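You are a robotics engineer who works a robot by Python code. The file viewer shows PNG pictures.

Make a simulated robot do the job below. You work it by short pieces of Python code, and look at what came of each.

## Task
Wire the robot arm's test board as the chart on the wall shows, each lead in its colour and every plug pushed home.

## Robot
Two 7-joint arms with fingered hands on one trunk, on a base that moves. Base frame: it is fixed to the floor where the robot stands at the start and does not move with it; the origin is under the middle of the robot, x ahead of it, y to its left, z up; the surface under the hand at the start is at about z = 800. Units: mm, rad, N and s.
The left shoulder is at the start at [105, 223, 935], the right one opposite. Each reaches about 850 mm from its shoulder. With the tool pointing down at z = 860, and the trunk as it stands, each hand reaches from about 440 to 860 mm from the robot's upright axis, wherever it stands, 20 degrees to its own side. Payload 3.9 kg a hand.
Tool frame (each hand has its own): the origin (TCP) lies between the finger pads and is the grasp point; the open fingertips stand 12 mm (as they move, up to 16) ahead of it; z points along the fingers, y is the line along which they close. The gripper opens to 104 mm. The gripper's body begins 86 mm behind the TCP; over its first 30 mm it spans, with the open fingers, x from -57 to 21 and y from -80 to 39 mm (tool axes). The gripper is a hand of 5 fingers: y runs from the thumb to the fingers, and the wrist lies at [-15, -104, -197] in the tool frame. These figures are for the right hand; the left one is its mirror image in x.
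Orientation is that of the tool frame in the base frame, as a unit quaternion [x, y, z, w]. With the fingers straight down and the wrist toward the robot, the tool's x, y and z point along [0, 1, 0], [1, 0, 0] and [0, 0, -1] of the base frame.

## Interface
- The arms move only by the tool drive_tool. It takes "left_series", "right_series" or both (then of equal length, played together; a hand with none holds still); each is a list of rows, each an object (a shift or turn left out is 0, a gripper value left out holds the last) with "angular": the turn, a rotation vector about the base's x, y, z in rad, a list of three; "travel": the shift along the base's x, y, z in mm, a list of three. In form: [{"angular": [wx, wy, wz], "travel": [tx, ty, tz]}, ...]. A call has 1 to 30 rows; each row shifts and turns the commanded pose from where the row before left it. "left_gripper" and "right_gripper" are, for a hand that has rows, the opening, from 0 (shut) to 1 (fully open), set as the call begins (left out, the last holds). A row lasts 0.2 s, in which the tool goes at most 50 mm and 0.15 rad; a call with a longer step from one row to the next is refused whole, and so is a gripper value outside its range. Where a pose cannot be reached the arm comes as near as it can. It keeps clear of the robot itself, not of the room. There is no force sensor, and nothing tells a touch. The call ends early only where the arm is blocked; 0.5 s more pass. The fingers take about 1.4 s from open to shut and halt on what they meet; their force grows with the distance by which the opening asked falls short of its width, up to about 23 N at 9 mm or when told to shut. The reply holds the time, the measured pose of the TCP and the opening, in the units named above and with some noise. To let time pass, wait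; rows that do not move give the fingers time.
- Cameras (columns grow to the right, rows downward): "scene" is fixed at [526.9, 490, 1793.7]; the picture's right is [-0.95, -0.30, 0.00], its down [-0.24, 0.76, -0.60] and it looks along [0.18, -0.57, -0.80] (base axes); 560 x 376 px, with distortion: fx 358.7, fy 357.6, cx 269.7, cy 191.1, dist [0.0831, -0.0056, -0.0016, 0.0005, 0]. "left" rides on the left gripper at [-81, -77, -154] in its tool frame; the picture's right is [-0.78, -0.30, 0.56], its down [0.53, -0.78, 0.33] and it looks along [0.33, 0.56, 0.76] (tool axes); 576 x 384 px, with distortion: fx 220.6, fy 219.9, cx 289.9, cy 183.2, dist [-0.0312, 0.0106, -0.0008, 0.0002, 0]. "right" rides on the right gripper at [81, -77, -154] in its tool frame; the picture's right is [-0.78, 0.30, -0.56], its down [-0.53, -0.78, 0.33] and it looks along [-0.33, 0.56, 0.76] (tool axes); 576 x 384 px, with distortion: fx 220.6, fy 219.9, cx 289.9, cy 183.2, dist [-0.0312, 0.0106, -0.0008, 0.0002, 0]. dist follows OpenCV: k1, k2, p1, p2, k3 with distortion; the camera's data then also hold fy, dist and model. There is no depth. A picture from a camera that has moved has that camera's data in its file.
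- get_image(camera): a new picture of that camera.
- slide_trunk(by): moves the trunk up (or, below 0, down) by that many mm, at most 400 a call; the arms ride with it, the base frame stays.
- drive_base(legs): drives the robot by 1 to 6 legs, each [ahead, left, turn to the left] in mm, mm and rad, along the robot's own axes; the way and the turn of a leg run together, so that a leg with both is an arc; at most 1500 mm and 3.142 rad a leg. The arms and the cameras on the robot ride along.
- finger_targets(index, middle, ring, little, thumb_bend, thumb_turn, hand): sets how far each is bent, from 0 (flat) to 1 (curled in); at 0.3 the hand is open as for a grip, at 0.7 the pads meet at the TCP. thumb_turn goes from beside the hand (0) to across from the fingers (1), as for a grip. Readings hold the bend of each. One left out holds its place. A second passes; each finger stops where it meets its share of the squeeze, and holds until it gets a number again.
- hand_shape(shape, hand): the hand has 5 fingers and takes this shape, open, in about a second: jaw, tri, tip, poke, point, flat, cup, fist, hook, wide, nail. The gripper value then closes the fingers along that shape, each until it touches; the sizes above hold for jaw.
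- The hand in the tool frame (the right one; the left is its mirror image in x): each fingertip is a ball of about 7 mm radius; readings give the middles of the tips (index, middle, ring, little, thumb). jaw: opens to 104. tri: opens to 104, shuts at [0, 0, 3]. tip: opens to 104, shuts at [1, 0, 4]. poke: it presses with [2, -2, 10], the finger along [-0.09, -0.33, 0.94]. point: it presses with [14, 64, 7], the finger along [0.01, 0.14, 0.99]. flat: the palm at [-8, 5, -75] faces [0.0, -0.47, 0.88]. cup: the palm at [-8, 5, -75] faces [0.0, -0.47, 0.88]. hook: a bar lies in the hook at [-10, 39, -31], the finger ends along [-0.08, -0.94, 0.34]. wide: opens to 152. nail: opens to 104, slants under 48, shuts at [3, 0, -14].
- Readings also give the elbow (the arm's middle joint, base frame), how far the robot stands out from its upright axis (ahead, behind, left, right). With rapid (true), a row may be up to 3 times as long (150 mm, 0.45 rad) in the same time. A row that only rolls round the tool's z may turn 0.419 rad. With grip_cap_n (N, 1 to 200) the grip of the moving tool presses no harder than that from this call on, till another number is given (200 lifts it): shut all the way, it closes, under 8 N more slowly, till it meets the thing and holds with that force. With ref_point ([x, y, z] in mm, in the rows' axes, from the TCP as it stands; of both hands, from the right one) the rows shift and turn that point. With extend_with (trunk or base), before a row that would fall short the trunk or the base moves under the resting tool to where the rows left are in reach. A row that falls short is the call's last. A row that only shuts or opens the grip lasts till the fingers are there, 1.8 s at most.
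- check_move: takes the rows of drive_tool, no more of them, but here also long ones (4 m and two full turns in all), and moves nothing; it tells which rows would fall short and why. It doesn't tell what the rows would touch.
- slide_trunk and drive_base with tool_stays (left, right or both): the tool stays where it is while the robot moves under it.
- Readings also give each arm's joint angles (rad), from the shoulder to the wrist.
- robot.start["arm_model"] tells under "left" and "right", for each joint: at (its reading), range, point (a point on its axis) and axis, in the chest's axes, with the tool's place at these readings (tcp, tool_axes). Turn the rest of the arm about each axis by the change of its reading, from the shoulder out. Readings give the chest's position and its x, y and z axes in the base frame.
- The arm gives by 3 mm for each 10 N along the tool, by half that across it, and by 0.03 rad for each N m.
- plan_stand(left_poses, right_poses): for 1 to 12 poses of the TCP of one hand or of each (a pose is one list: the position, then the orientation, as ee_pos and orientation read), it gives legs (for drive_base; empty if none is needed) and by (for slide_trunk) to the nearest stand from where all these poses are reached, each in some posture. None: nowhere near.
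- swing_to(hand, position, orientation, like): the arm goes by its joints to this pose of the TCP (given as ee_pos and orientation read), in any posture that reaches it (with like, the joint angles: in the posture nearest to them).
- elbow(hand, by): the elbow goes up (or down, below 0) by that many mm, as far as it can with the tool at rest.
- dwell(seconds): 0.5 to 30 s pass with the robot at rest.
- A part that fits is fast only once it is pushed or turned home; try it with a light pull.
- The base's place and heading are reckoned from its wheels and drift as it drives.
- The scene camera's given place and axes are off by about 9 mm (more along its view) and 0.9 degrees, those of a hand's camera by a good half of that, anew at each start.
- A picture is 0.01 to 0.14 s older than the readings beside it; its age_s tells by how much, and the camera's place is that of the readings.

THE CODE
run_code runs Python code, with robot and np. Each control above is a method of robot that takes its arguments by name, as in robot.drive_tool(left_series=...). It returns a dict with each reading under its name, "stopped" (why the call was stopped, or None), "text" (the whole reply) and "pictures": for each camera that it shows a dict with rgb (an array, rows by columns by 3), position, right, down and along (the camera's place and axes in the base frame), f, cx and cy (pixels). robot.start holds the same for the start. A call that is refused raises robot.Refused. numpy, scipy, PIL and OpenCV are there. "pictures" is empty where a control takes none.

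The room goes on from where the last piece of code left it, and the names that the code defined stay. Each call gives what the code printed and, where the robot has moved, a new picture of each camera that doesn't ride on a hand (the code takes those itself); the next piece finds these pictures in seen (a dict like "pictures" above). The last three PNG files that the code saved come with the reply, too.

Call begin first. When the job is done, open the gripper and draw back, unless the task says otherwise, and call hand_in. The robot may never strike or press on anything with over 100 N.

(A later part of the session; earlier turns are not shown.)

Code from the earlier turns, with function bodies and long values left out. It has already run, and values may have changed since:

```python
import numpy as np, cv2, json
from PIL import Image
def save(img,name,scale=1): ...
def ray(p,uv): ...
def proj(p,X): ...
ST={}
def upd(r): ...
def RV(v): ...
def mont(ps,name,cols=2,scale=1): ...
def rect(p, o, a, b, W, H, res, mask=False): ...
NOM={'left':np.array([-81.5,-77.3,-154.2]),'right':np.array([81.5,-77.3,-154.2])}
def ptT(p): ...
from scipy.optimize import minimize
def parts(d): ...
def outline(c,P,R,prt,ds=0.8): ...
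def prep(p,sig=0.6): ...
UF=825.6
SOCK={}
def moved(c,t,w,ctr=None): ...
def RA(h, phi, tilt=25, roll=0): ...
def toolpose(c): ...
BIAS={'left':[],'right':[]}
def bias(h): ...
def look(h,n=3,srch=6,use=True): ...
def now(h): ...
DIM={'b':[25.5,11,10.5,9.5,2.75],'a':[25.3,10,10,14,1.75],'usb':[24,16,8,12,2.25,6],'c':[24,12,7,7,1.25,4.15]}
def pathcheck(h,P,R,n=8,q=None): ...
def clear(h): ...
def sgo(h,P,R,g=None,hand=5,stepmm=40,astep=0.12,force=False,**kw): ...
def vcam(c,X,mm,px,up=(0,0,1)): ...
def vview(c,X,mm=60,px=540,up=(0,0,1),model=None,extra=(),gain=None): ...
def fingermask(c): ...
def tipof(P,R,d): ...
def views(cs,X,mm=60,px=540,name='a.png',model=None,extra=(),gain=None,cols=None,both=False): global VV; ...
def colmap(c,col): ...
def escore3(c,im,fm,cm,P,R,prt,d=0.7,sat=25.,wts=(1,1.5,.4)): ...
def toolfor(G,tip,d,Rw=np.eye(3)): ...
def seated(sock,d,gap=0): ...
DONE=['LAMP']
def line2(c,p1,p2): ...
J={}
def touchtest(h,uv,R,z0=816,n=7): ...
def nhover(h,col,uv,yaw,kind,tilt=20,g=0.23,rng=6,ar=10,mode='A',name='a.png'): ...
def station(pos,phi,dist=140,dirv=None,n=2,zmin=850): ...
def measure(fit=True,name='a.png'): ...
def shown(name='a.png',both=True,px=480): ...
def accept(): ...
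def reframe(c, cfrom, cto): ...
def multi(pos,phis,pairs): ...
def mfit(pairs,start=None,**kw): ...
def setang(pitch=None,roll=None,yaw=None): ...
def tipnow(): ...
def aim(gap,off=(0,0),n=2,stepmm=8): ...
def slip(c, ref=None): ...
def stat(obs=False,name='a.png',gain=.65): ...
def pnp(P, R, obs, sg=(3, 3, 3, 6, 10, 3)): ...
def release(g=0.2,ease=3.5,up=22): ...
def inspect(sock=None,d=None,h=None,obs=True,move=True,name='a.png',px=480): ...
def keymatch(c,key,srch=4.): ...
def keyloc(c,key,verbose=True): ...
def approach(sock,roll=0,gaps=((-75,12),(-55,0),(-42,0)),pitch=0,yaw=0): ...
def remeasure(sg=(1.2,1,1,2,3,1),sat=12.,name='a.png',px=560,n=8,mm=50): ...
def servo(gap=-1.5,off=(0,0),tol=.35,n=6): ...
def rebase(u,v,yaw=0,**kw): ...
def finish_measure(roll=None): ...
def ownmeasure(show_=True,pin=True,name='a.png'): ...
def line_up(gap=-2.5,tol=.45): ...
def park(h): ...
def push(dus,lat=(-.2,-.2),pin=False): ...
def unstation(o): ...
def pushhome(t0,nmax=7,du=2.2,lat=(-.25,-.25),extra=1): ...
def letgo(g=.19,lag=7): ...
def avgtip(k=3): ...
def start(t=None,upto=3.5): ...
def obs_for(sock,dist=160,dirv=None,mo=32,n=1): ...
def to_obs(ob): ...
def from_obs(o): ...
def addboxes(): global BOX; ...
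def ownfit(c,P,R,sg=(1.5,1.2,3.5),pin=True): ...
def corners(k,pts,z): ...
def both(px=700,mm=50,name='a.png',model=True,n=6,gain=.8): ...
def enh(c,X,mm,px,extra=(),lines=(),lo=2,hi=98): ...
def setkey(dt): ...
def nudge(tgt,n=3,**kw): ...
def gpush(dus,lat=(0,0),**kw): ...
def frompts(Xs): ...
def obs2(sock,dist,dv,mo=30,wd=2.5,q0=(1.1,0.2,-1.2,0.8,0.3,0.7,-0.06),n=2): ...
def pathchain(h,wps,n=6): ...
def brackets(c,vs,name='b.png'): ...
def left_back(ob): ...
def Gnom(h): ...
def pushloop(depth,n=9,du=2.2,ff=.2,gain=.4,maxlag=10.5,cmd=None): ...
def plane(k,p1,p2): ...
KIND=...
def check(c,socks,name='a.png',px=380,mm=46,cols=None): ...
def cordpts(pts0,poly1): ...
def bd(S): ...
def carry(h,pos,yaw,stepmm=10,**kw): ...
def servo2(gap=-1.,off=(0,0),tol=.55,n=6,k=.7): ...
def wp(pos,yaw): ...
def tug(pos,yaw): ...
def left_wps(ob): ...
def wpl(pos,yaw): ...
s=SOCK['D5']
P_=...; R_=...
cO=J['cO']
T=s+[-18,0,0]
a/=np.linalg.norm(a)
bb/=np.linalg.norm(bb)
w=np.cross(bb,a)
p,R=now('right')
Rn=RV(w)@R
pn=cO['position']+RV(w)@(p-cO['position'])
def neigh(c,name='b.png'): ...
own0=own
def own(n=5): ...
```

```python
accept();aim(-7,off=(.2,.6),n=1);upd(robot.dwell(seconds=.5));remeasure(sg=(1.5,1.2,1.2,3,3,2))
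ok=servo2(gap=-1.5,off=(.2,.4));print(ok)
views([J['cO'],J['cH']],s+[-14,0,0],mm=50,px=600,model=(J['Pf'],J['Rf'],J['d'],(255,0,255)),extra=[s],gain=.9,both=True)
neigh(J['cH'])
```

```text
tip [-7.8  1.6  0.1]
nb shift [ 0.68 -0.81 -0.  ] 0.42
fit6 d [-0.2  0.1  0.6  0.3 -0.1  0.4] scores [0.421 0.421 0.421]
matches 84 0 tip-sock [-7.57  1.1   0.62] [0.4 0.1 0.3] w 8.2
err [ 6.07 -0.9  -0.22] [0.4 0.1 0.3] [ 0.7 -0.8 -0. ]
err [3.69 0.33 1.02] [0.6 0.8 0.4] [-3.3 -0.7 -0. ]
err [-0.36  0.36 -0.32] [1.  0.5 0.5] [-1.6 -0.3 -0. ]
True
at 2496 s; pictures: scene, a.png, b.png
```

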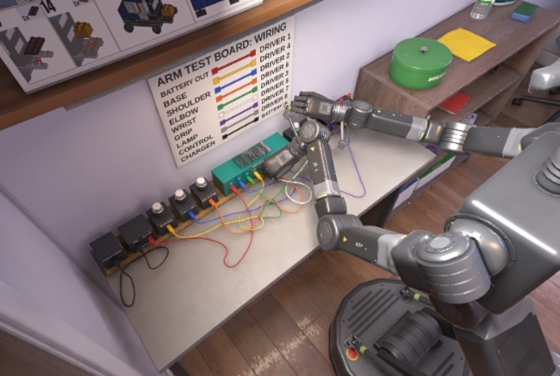

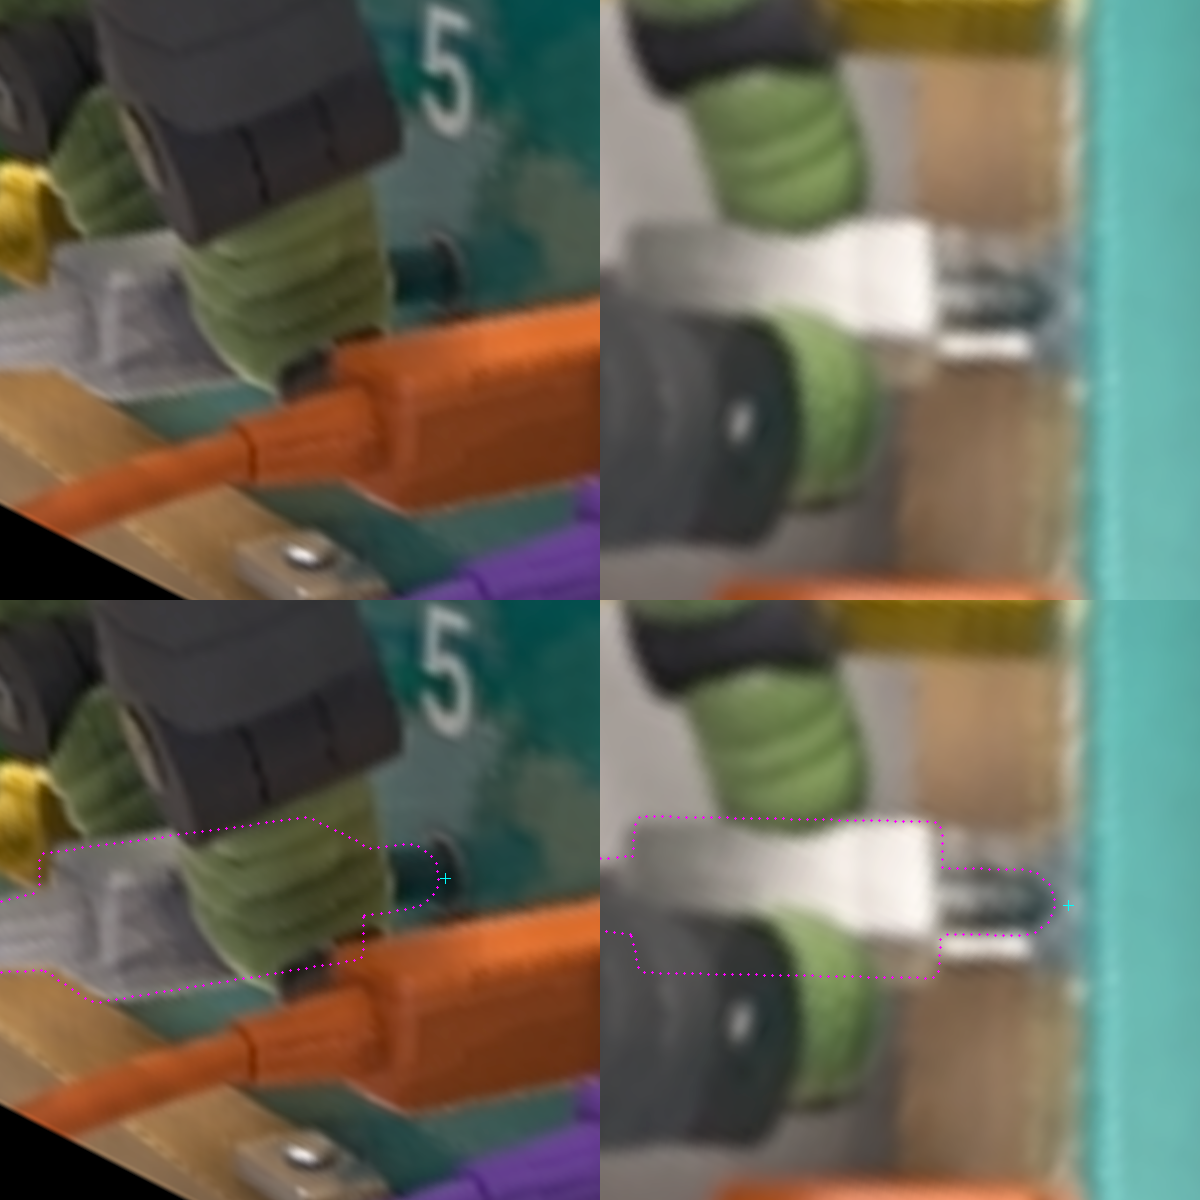

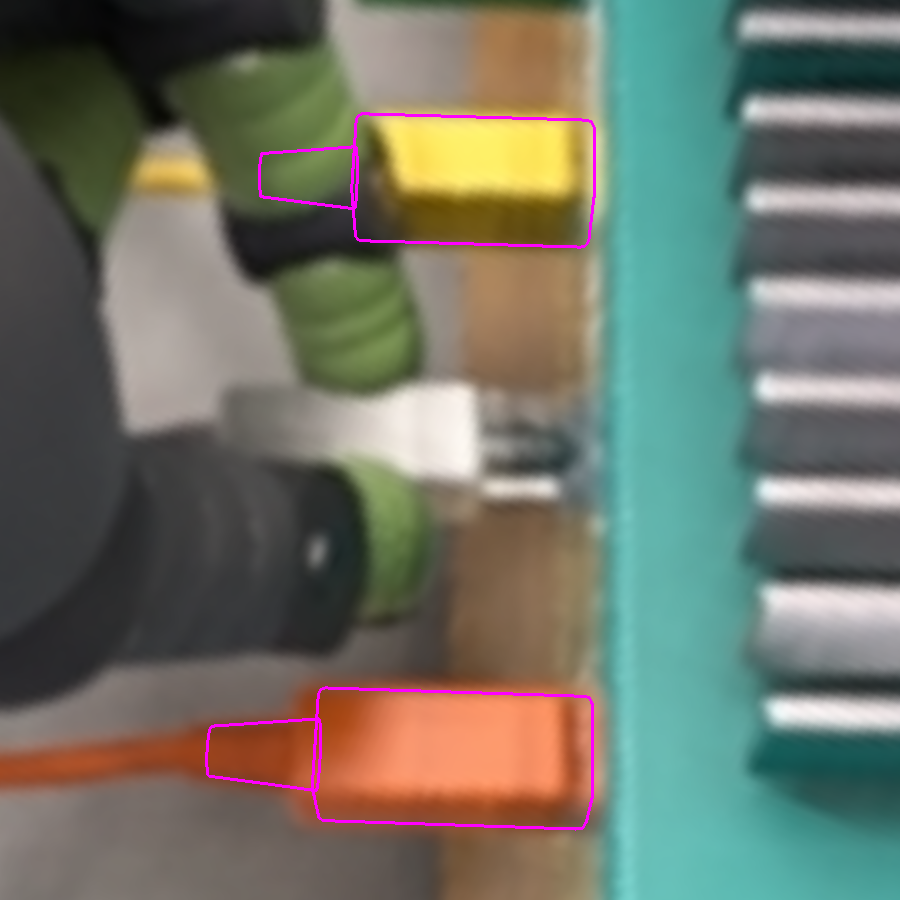

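```python
print([b_.round(1) for b_ in BIAS['left'][-5:]],bias('left'))
b_=bias('left').copy();b_[0]=-.5;BIAS['left'][:]=[b_]*3
def own(n=5):
    h=J['h'];c=look(h,n,use=False);im=prep(c,.6);fm=fingermask(c);prt=parts(DIM['b']);I=np.eye(3)
    cms={'D4':colmap(c,'yellow'),'D6':colmap(c,'orange')}
    f=lambda y:-sum(escore3(c,im,fm,cms[k],seated(k,DIM['b'])+[0,y,0],I,prt,wts=(1,0.001,.2)) for k in cms)
    sc,y=min((f(y),y) for y in np.arange(-2.4,2.5,.15))
    dt=-np.array([0,y,0]);q=moved(c,dt,np.zeros(3));q['Pt'],q['Rt']=toolpose(q);q['kshift']=dt;print('nb shift',dt.round(2),round(-sc/2,2))
    BIAS[h].append(bias(h)+dt);return q
remeasure(sg=(2,.8,.8,1.5,1.5,.7));neigh(J['cH'])
e=tipof(J['Pf'],J['Rf'],J['d'])-s
assert abs(e[1])<.9 and abs(e[2]-.3)<.9
t=pushloop(9.5,n=10,gain=.2)
```

```text
[array([-0.9,  2.5,  0.7]), array([-1. ,  1.9,  0.7]), array([-0.2,  1.5,  0.7]), array([-4.1,  1.4,  0.7]), array([-3. ,  1.6,  0.7])] [-1.831  1.764  0.712]
nb shift [-0.  0. -0.] 0.37
fit6 d [ 0.1 -0.2  0.7  0.5 -0.7  0.2] scores [0.463 0.463 0.463]
matches 81 0 tip-sock [0.91 0.12 0.63] [0.9 0.2 0.6] w 7.7
depth [ 2.74 -0.53  1.5 ] [ 1.6 -0.7  0.5] tips u [-18.2 -18.4] w 5.6 lag 0.4
depth [ 3.46 -0.24  1.15] [1.2 0.  0.8] tips u [-17.8 -17.6] w 7.6 lag 1.8
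depth [ 3.49 -0.47  1.34] [0.6 0.8 0.8] tips u [-17.2 -16.1] w 6.3 lag 4.0
depth [ 4.19 -0.14  1.48] [0.9 0.8 1.1] tips u [-15.8 -14.7] w 6.3 lag 5.5
depth [ 5.15  0.26 -1.35] [1.2 4.  1.3] tips u [-14.4 -14.5] w 6.3 lag 6.8
depth [ 8.98  0.08 -1.66] [0.7 3.9 1.4] tips u [-10.9  -9.5] w 6.3 lag 5.1
depth [ 9.14 -0.04 -1.28] [0.1 2.2 1.5] tips u [-10.7 -11.1] w 6.3 lag 7.2
at 2506 s; pictures: scene, b.png, a.png
```

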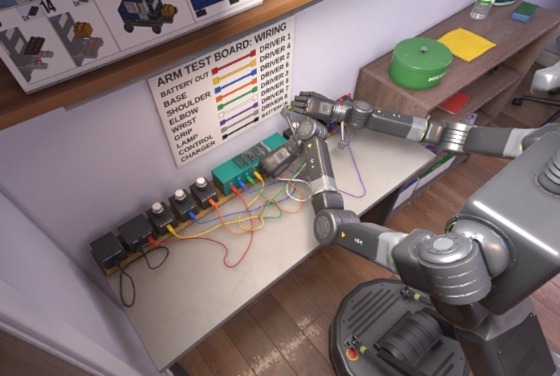

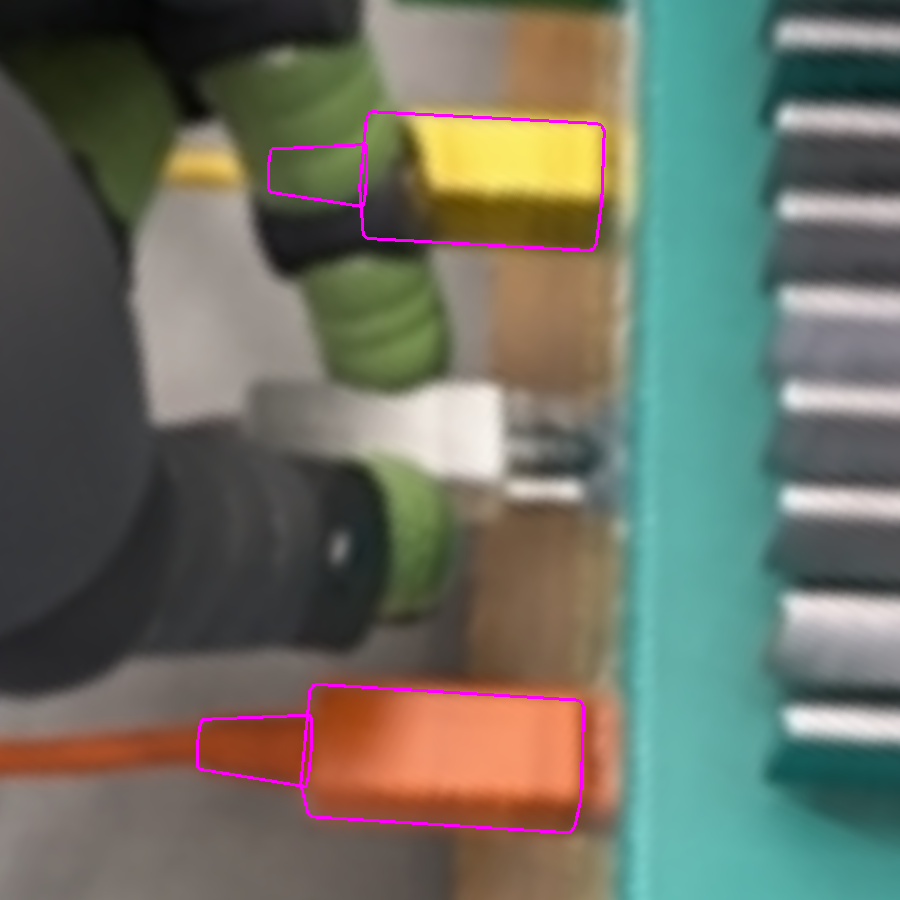

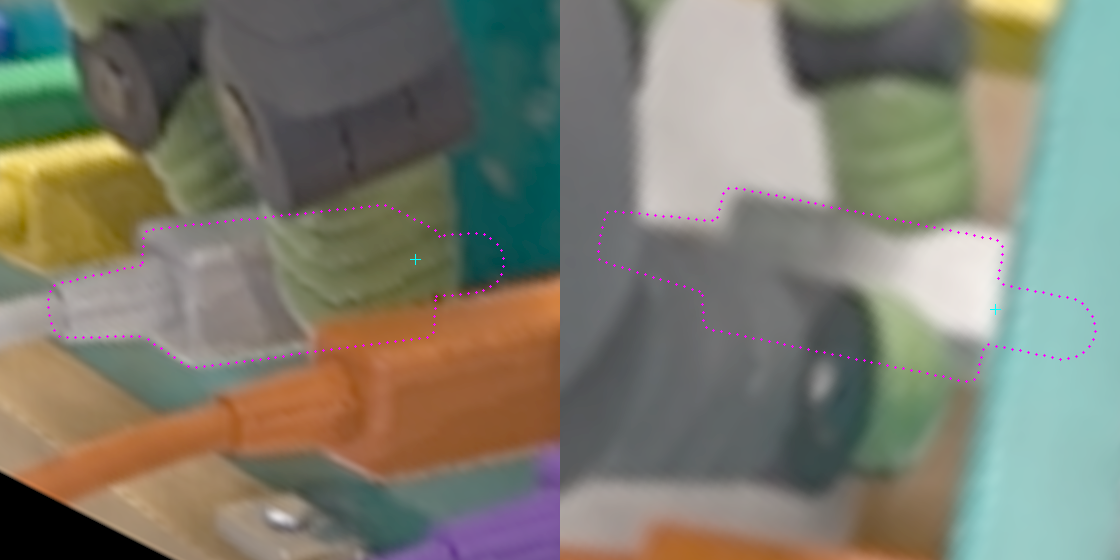

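```python
gpush([1.0],name='b.png',px=480)
own=own0
letgo(g=.16,lag=8.)
cs=inspect(obs=True)
```

```text
nb shift [-0.  0. -0.] 0.38
matches 59 0 tip-sock [ 9.34  0.38 -2.32] [0.7 4.2 1.4] w 6.3 tips u [-10.4 -11. ]
[84, 7]
at 2513 s; pictures: scene, b.png, a.png
```

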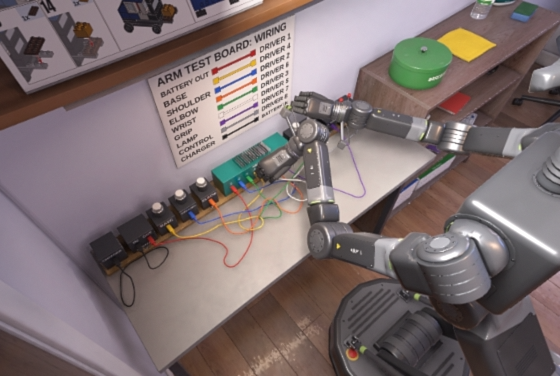

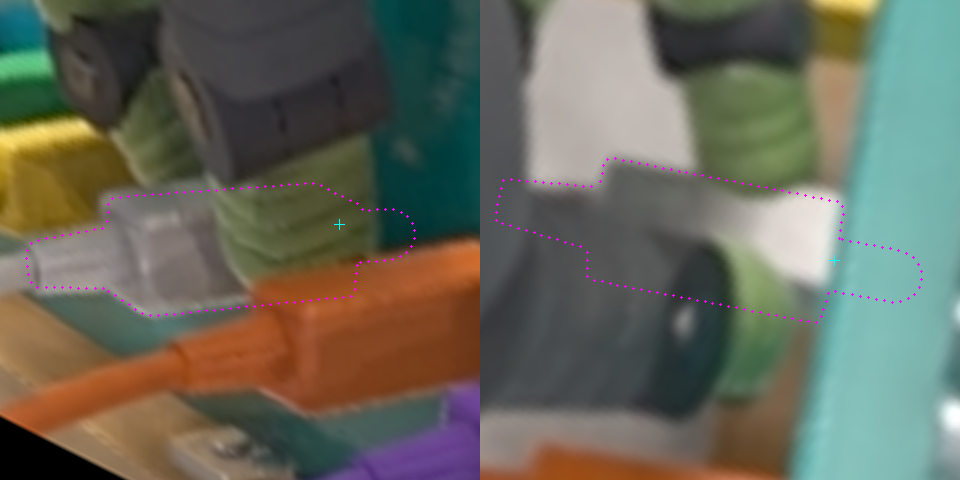

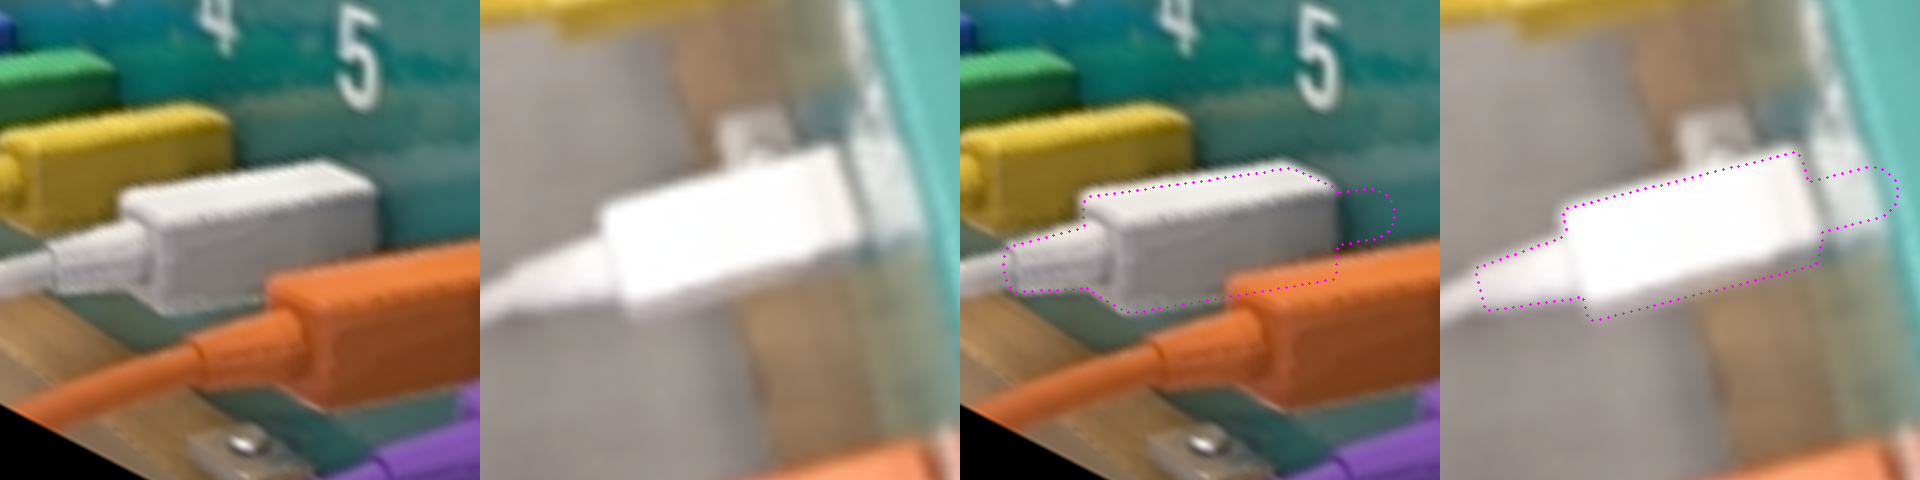

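```python
DONE.append('D5');addboxes();print(len(DONE))
sgo('left',[740,300,930],RA('left',-15,25))
from_obs('right')
sgo('right',[730,-200,930],RA('right',15,25))
def peek(h,v,u=778,z=878,phi=0):
    sgo(h,[u,v,z],RA(h,phi,25),stepmm=25);upd(robot.dwell(seconds=.5));c=look(h,10);print('nm',c['nm'],'cam',c['position'].round());return c
CH={}
CH['CONTROL']=peek('right',-245);CH['LAMP']=peek('right',-160);CH['GRIP']=peek('right',-85);CH['WRIST']=peek('right',-10,phi=10)
def row(ks,name='a.png',px=460):
    a=[vview(CH[k],SOCK[k]+[-13,0,0],46,px,gain=.8) for k in ks]
    b=[vview(CH[k],SOCK[k]+[-13,0,0],46,px,model=(seated(k,DIM[KIND[k]]),np.eye(3),DIM[KIND[k]],(255,0,255)),gain=.8).copy() for k in ks]
    for im,k in zip(b,ks): cv2.putText(im,k,(5,18),0,.6,(255,255,0),2)
    mont(a+b,name,len(ks))
row(['CONTROL','LAMP','GRIP','WRIST'])
```

```text
18
left -> [740. 301. 930.] clear [ 75.  88. 164.] q [ 0.7   0.34 -0.44  1.82 -0.16 -1.95  1.67]
right -> [ 847.  -61. 1013.] clear [ 72.  82. 247.] q [ 0.87  0.61 -0.86  1.46 -0.54  0.17  0.75]
right -> [ 670. -144.  980.] clear [153. 157. 291.] q [ 1.54  1.13 -1.54  2.02  1.21 -0.82  1.17]
right -> [ 729. -200.  931.] clear [ 83. 138. 228.] q [ 1.45  0.73 -1.55  1.85  0.7  -1.77  2.52]
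right -> [ 779. -245.  878.] clear [ 21. 124. 255.] q [ 1.37  0.62 -1.56  1.48  0.67 -1.7   2.6 ]
nm 0 cam [ 790. -165. 1061.]
right -> [ 778. -160.  878.] clear [ 28. 131. 172.] q [ 1.36  0.42 -1.55  1.42  0.68 -1.81  2.68]
nm 0 cam [ 790.  -81. 1060.]
right -> [778. -84. 878.] clear [ 20. 166. 101.] q [ 1.35  0.22 -1.54  1.28  0.67 -1.86  2.71]
nm 0 cam [ 789.   -4. 1061.]
right -> [778. -11. 880.] clear [ 20. 196.  43.] q [ 1.37  0.08 -1.57  1.22  0.65 -1.81  2.65]
nm 6 cam [ 777.   71. 1061.]
at 2533 s; pictures: scene, a.png
```

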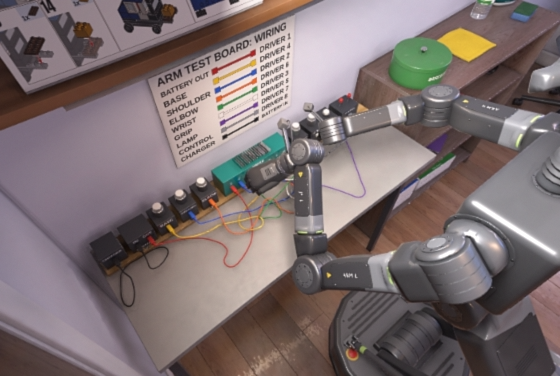

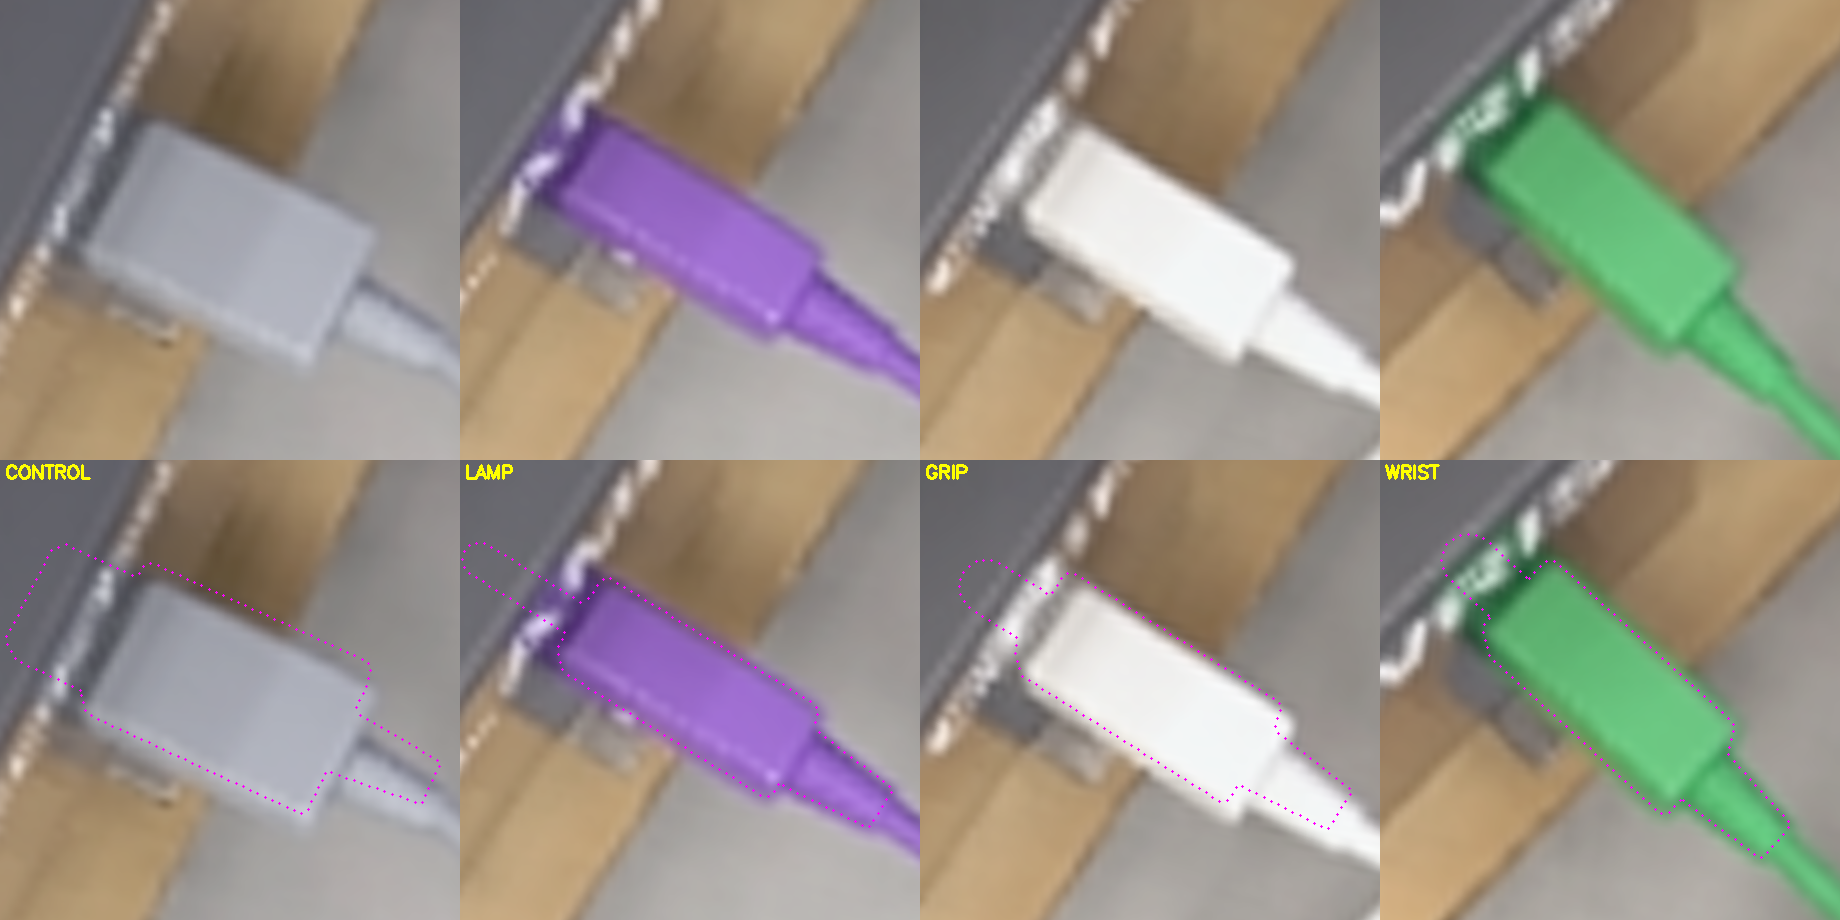

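```python
def peek2(h,v,ucam=821,z=884,phi=0,tilt=13):
    R=RA(h,phi,tilt);off=R@NOM[h];P=np.array([ucam-off[0],v,z])
    sgo(h,P,R,stepmm=25);upd(robot.dwell(seconds=.5));c=look(h,10,use=False);print('nm',c['nm'],'cam',c['position'].round());return c
def rowr(ks,name='a.png',res=.09):
    ims=[]
    for k in ks:
        d=DIM[KIND[k]];zt=SOCK[k][2]+d[2]/2
        im=rect(CH[k],[838,SOCK[k][1]+16,zt],[0,-1,0],[-1,0,0],int(32/res),int(54/res),res).copy()
        for u in(UF,UF-d[0]):
            y=int((838-u)/res)
            for x in range(0,im.shape[1],14): cv2.circle(im,(x,y),1,(255,0,255),-1)
        cv2.putText(im,k,(5,18),0,.6,(255,255,0),2);ims.append(im)
    mont(ims,name,len(ims))
sgo('left',[690,400,980],RA('left',-60,25))
CH['WRIST']=peek2('right',-15);CH['GRIP']=peek2('right',-90);CH['LAMP']=peek2('right',-165);CH['CONTROL']=peek2('right',-255)
rowr(['WRIST','GRIP','LAMP','CONTROL'])
```

```text
left -> [690. 400. 981.] clear [141. 170. 214.] q [ 0.47  0.77  0.03  1.97  0.73 -1.56  0.92]
right -> [777. -14. 883.] clear [ 23. 181. 209.] q [ 1.4  -0.06 -1.49  0.88  0.78 -1.9   2.5 ]
nm 0 cam [ 826.   66. 1060.]
right -> [777. -90. 884.] clear [ 22. 180. 277.] q [ 1.39  0.17 -1.5   1.11  0.8  -1.9   2.51]
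nm 0 cam [ 826.   -9. 1059.]
right -> [ 775. -167.  884.] clear [ 32. 139. 348.] q [ 1.4   0.37 -1.5   1.25  0.81 -1.87  2.46]
nm 0 cam [ 825.  -87. 1060.]
right -> [ 777. -257.  884.] clear [ 33. 124. 434.] q [ 1.4   0.57 -1.51  1.32  0.8  -1.77  2.36]
nm 0 cam [ 826. -176. 1060.]
at 2543 s; pictures: scene, a.png
```

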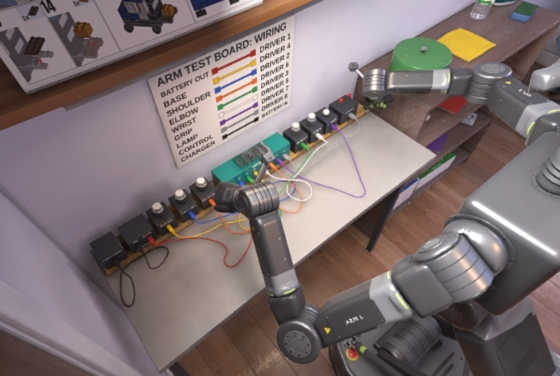

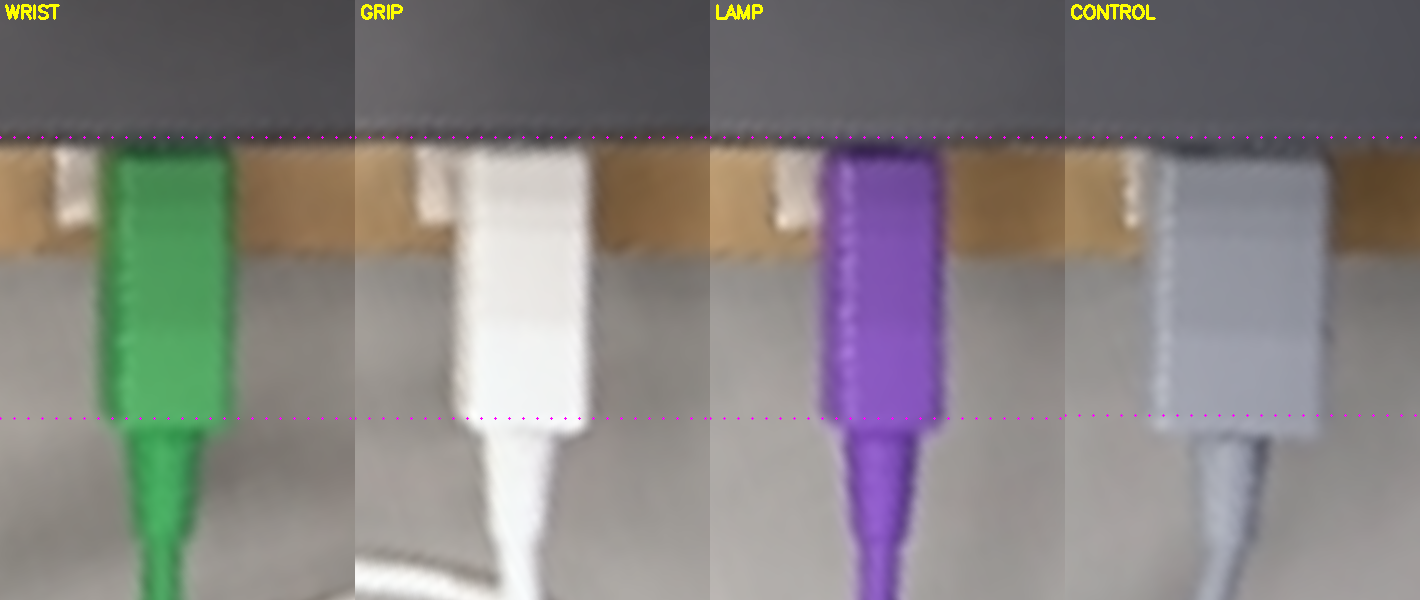

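```python
sgo('right',[750,-200,930],RA('right',10,25))
rebase(187,200)
print(ptT(ST['left_elbow']).round())
CH['D8']=peek2('right',72,z=890);CH['D7']=peek2('right',104,z=890);CH['D6']=peek2('right',136,z=890);CH['D5']=CH['D6']
rowr(['CONTROL','D8','D7','D6','D5'])
```

```text
right -> [ 752. -199.  930.] clear [ 72. 130. 381.] q [ 1.42  0.65 -1.51  1.71  0.69 -1.8   2.53]
reloc [36, 5] shift [-2.086 -2.825] mrad -2.5 med 0.04
reloc [36, 5] shift [-0.022 -0.031] mrad -0.2 med 0.03
base [186.524 200.771  -0.399]
clear [139.  43. 380.] [ 72. 220. 380.]
[326. 649. 961.]
right -> [777.  72. 891.] clear [ 34. 195. 268.] q [ 1.39  0.16 -1.48  1.13  0.79 -1.93  2.51]
nm 5 cam [ 826.  152. 1066.]
right -> [776. 103. 891.] clear [ 30. 192. 237.] q [ 1.4   0.07 -1.5   1.04  0.81 -1.92  2.53]
nm 5 cam [ 825.  184. 1067.]
right -> [775. 136. 888.] clear [ 28. 190. 209.] q [ 1.42 -0.03 -1.53  0.94  0.84 -1.91  2.54]
nm 5 cam [ 825.  217. 1064.]
at 2551 s; pictures: scene, a.png
```

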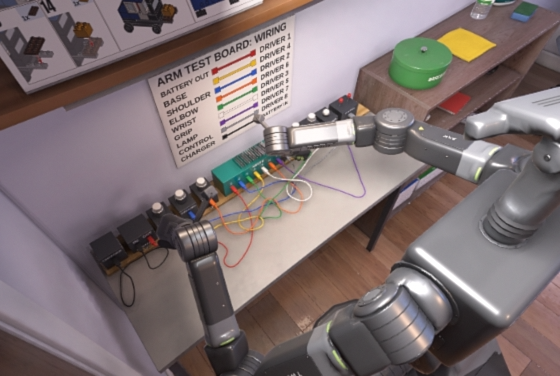

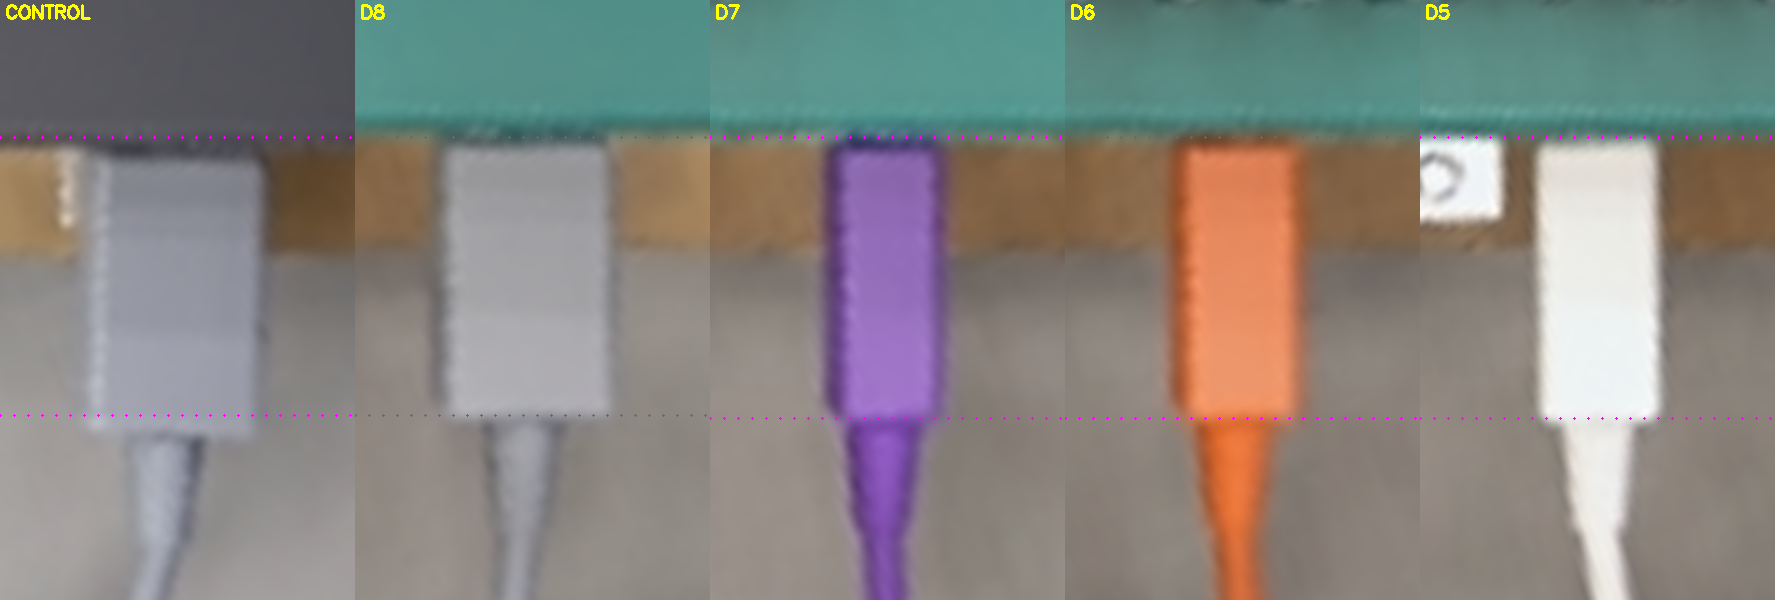

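```python
sgo('right',[730,0,950],RA('right',15,25));sgo('right',[670,-20,980],RA('right',60,28))
sgo('left',[720,480,940],RA('left',-20,20))
upd(robot.elbow(hand='left',by=-100));print(ptT(ST['left_elbow']).round(),clear('left'))
CH['D4']=CH['D3']=peek2('left',345,z=890,phi=-12);CH['D2']=CH['D1']=peek2('left',385,z=890,phi=-8)
CH['ELBOW']=peek2('left',468);CH['SHOULDER']=peek2('left',542)
rowr(['D4','D3','D2','D1','ELBOW','SHOULDER'],res=.1)
```

```text
right -> [729.  -0. 949.] clear [102. 228. 348.] q [ 1.47  0.62 -1.53  1.83  0.74 -1.84  2.56]
right -> [671. -21. 980.] clear [152. 256. 433.] q [ 1.5   1.13 -1.52  2.2   0.79 -1.19  1.9 ]
left -> [720. 480. 939.] clear [ 94. 100. 308.] q [ 0.7   0.44 -0.41  1.89 -0.02 -2.01  1.56]
[403. 469. 907.] [ 94.  76. 309.]
left -> [794. 346. 890.] clear [ 23. 103. 193.] q [ 0.9  -0.06 -0.47  1.23 -0.39 -1.93  1.66]
nm 8 cam [ 824.  259. 1056.]
left -> [788. 386. 890.] clear [ 32. 100. 224.] q [ 0.89  0.04 -0.49  1.3  -0.31 -1.97  1.7 ]
nm 6 cam [ 823.  303. 1058.]
left -> [776. 467. 883.] clear [ 23.  95. 293.] q [ 0.85  0.17 -0.41  1.34 -0.3  -1.99  1.72]
nm 0 cam [ 825.  389. 1049.]
left -> [776. 543. 884.] clear [ 26.  99. 362.] q [ 0.82  0.29 -0.33  1.35 -0.25 -1.91  1.62]
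nm 0 cam [ 825.  463. 1050.]
at 2568 s; pictures: scene, a.png
```

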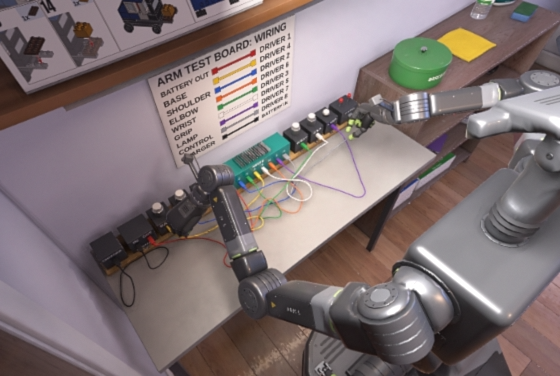

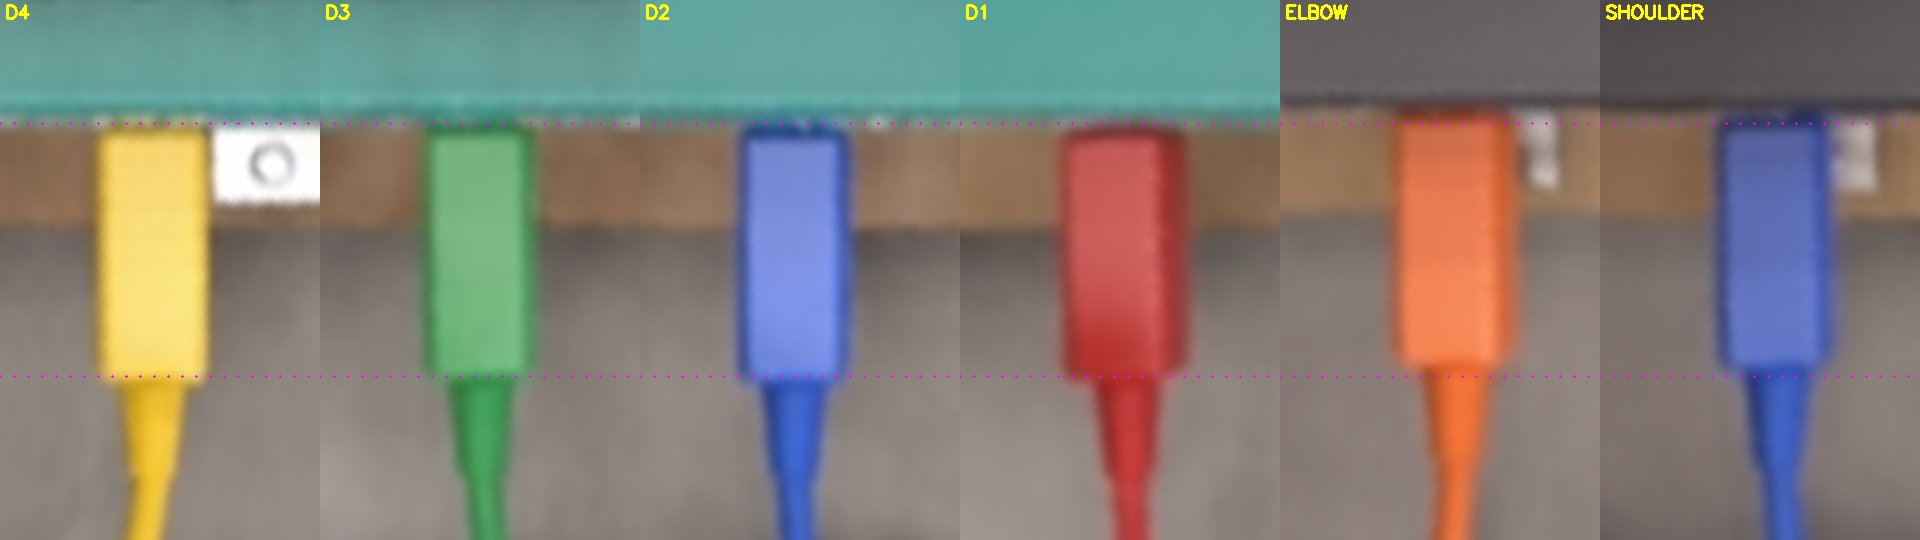

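```python
CH['BASE']=peek2('left',617);CH['OUT']=peek2('left',680);CH['IN']=peek2('left',708);print(ptT(ST['left_elbow']).round())
CH['CHG']=peek2('left',745,z=886)
rowr(['BASE','OUT','IN','CHG'],res=.08)
save(np.clip(255*(np.asarray(Image.open('a.png').convert('RGB'))/255.)**.6,0,255).astype(np.uint8),'b.png') if 'Image' in globals() else None
```

```text
left -> [776. 619. 886.] clear [ 24. 110. 433.] q [ 0.82  0.41 -0.26  1.31 -0.17 -1.81  1.56]
nm 0 cam [ 824.  541. 1052.]
left -> [776. 679. 883.] clear [ 21. 120. 464.] q [ 0.82  0.49 -0.2   1.23 -0.13 -1.7   1.49]
nm 0 cam [ 823.  600. 1049.]
left -> [777. 707. 884.] clear [ 24. 110. 467.] q [ 0.84  0.52 -0.18  1.17 -0.11 -1.65  1.45]
nm 0 cam [ 825.  630. 1050.]
[429. 578. 982.]
left -> [777. 746. 885.] clear [ 24.  97. 469.] q [ 0.87  0.56 -0.16  1.08 -0.09 -1.57  1.4 ]
nm 0 cam [ 825.  665. 1050.]
at 2574 s; pictures: scene, a.png, b.png
```

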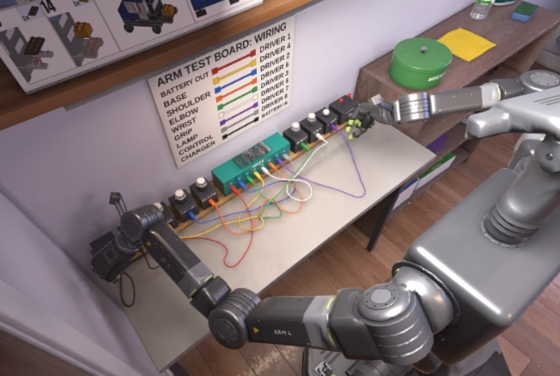

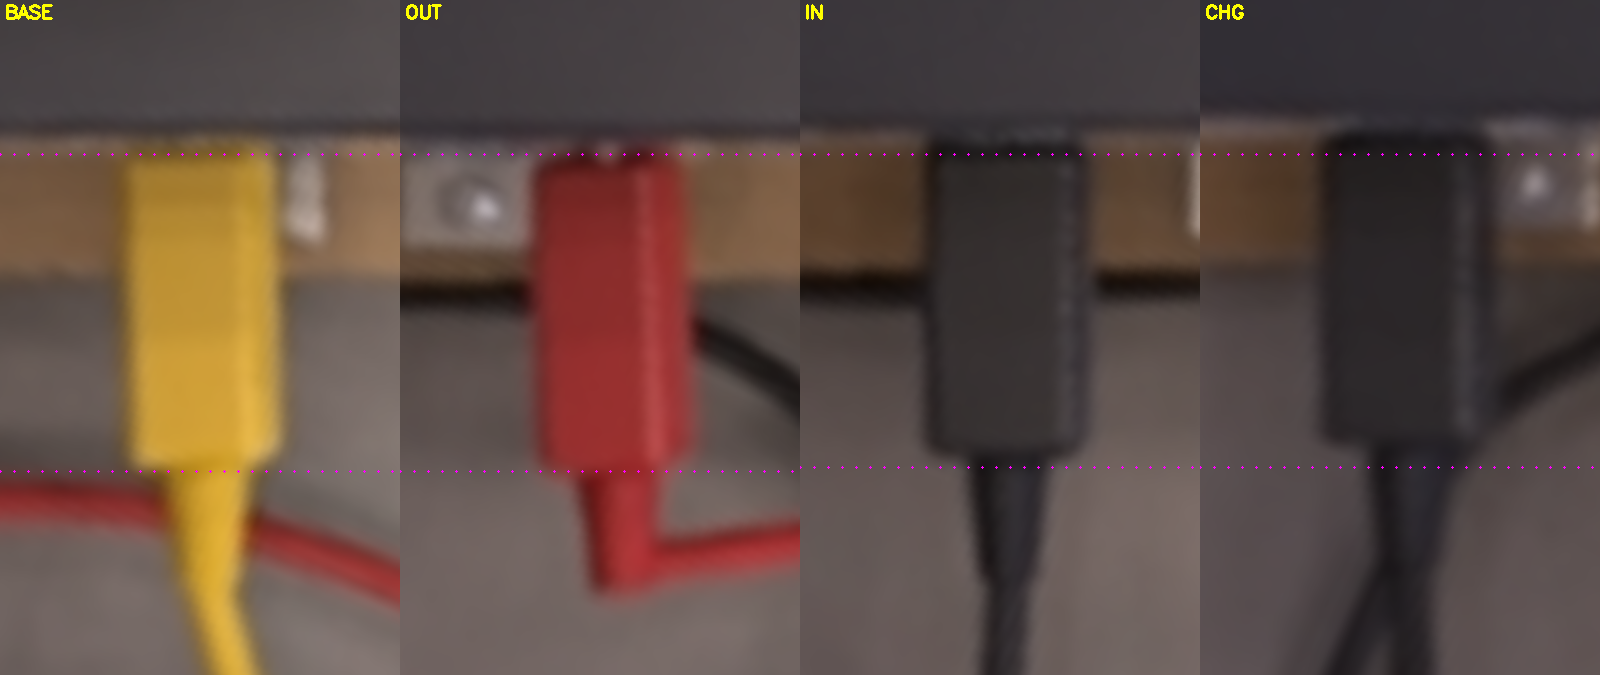

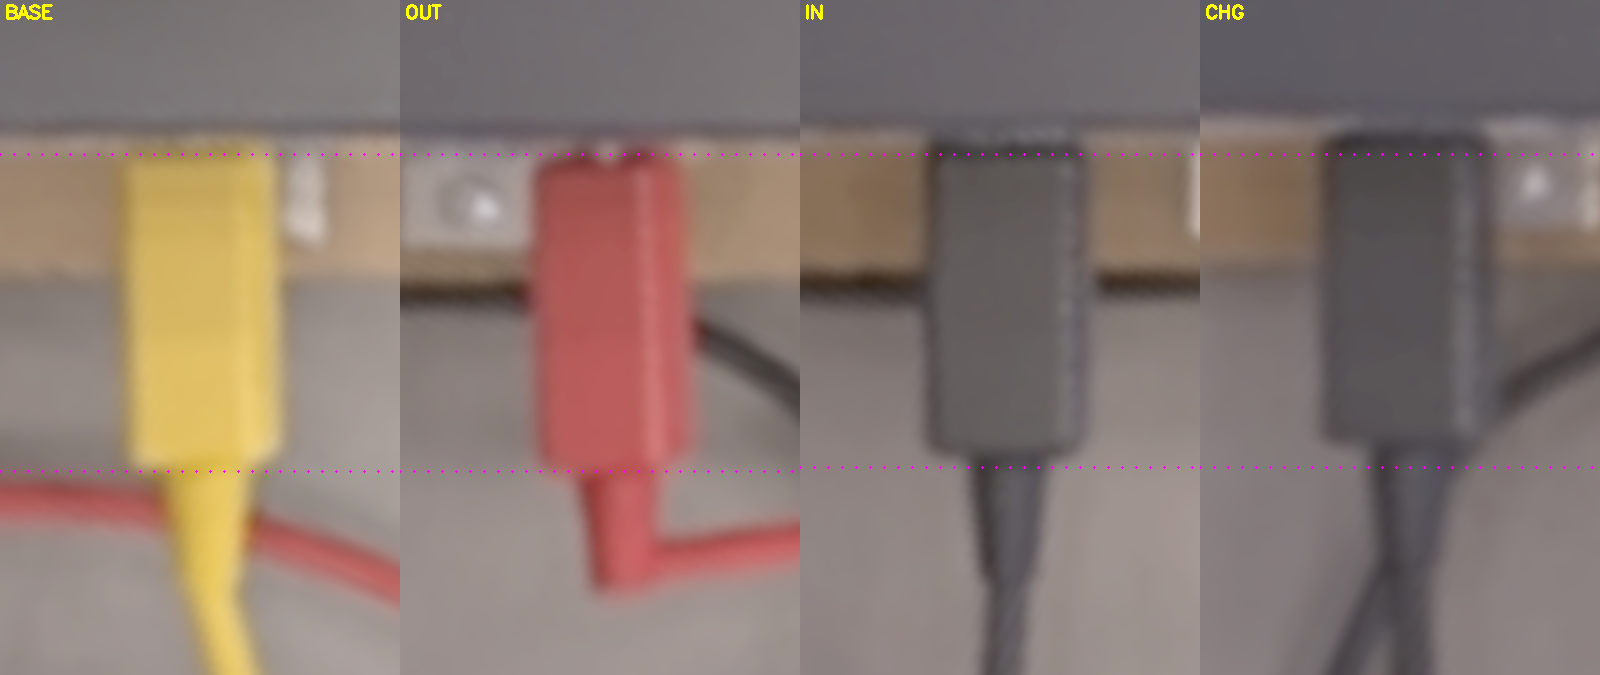

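```python
import copy
res_=[]
for k,v,uc in [('OUT',700,823.5),('OUT',690,819),('BASE',638,823.5),('BASE',628,819)]:
    c=peek2('left',v,ucam=uc,z=882);d=DIM['b'];zt=SOCK[k][2]+d[2]/2
    im=rect(c,[834,SOCK[k][1]+14,zt],[0,-1,0],[-1,0,0],int(28/.06),int(46/.06),.06).copy()
    im=np.clip(255*(im/255.)**.65,0,255).astype(np.uint8);cv2.putText(im,k,(5,18),0,.6,(255,255,0),2);res_.append(im)
mont(res_,'a.png',4)
```

```text
left -> [777. 698. 883.] clear [ 22. 112. 465.] q [ 0.84  0.52 -0.2   1.18 -0.1  -1.66  1.47]
nm 0 cam [ 826.  620. 1049.]
left -> [776. 691. 882.] clear [ 20. 114. 466.] q [ 0.82  0.51 -0.2   1.21 -0.11 -1.68  1.48]
nm 0 cam [ 824.  612. 1048.]
left -> [778. 638. 882.] clear [ 20. 112. 452.] q [ 0.82  0.43 -0.23  1.27 -0.17 -1.77  1.54]
nm 0 cam [ 826.  560. 1048.]
left -> [774. 627. 882.] clear [ 20. 109. 443.] q [ 0.81  0.42 -0.24  1.3  -0.17 -1.79  1.54]
nm 0 cam [ 823.  549. 1048.]
at 2580 s; pictures: scene, a.png
```

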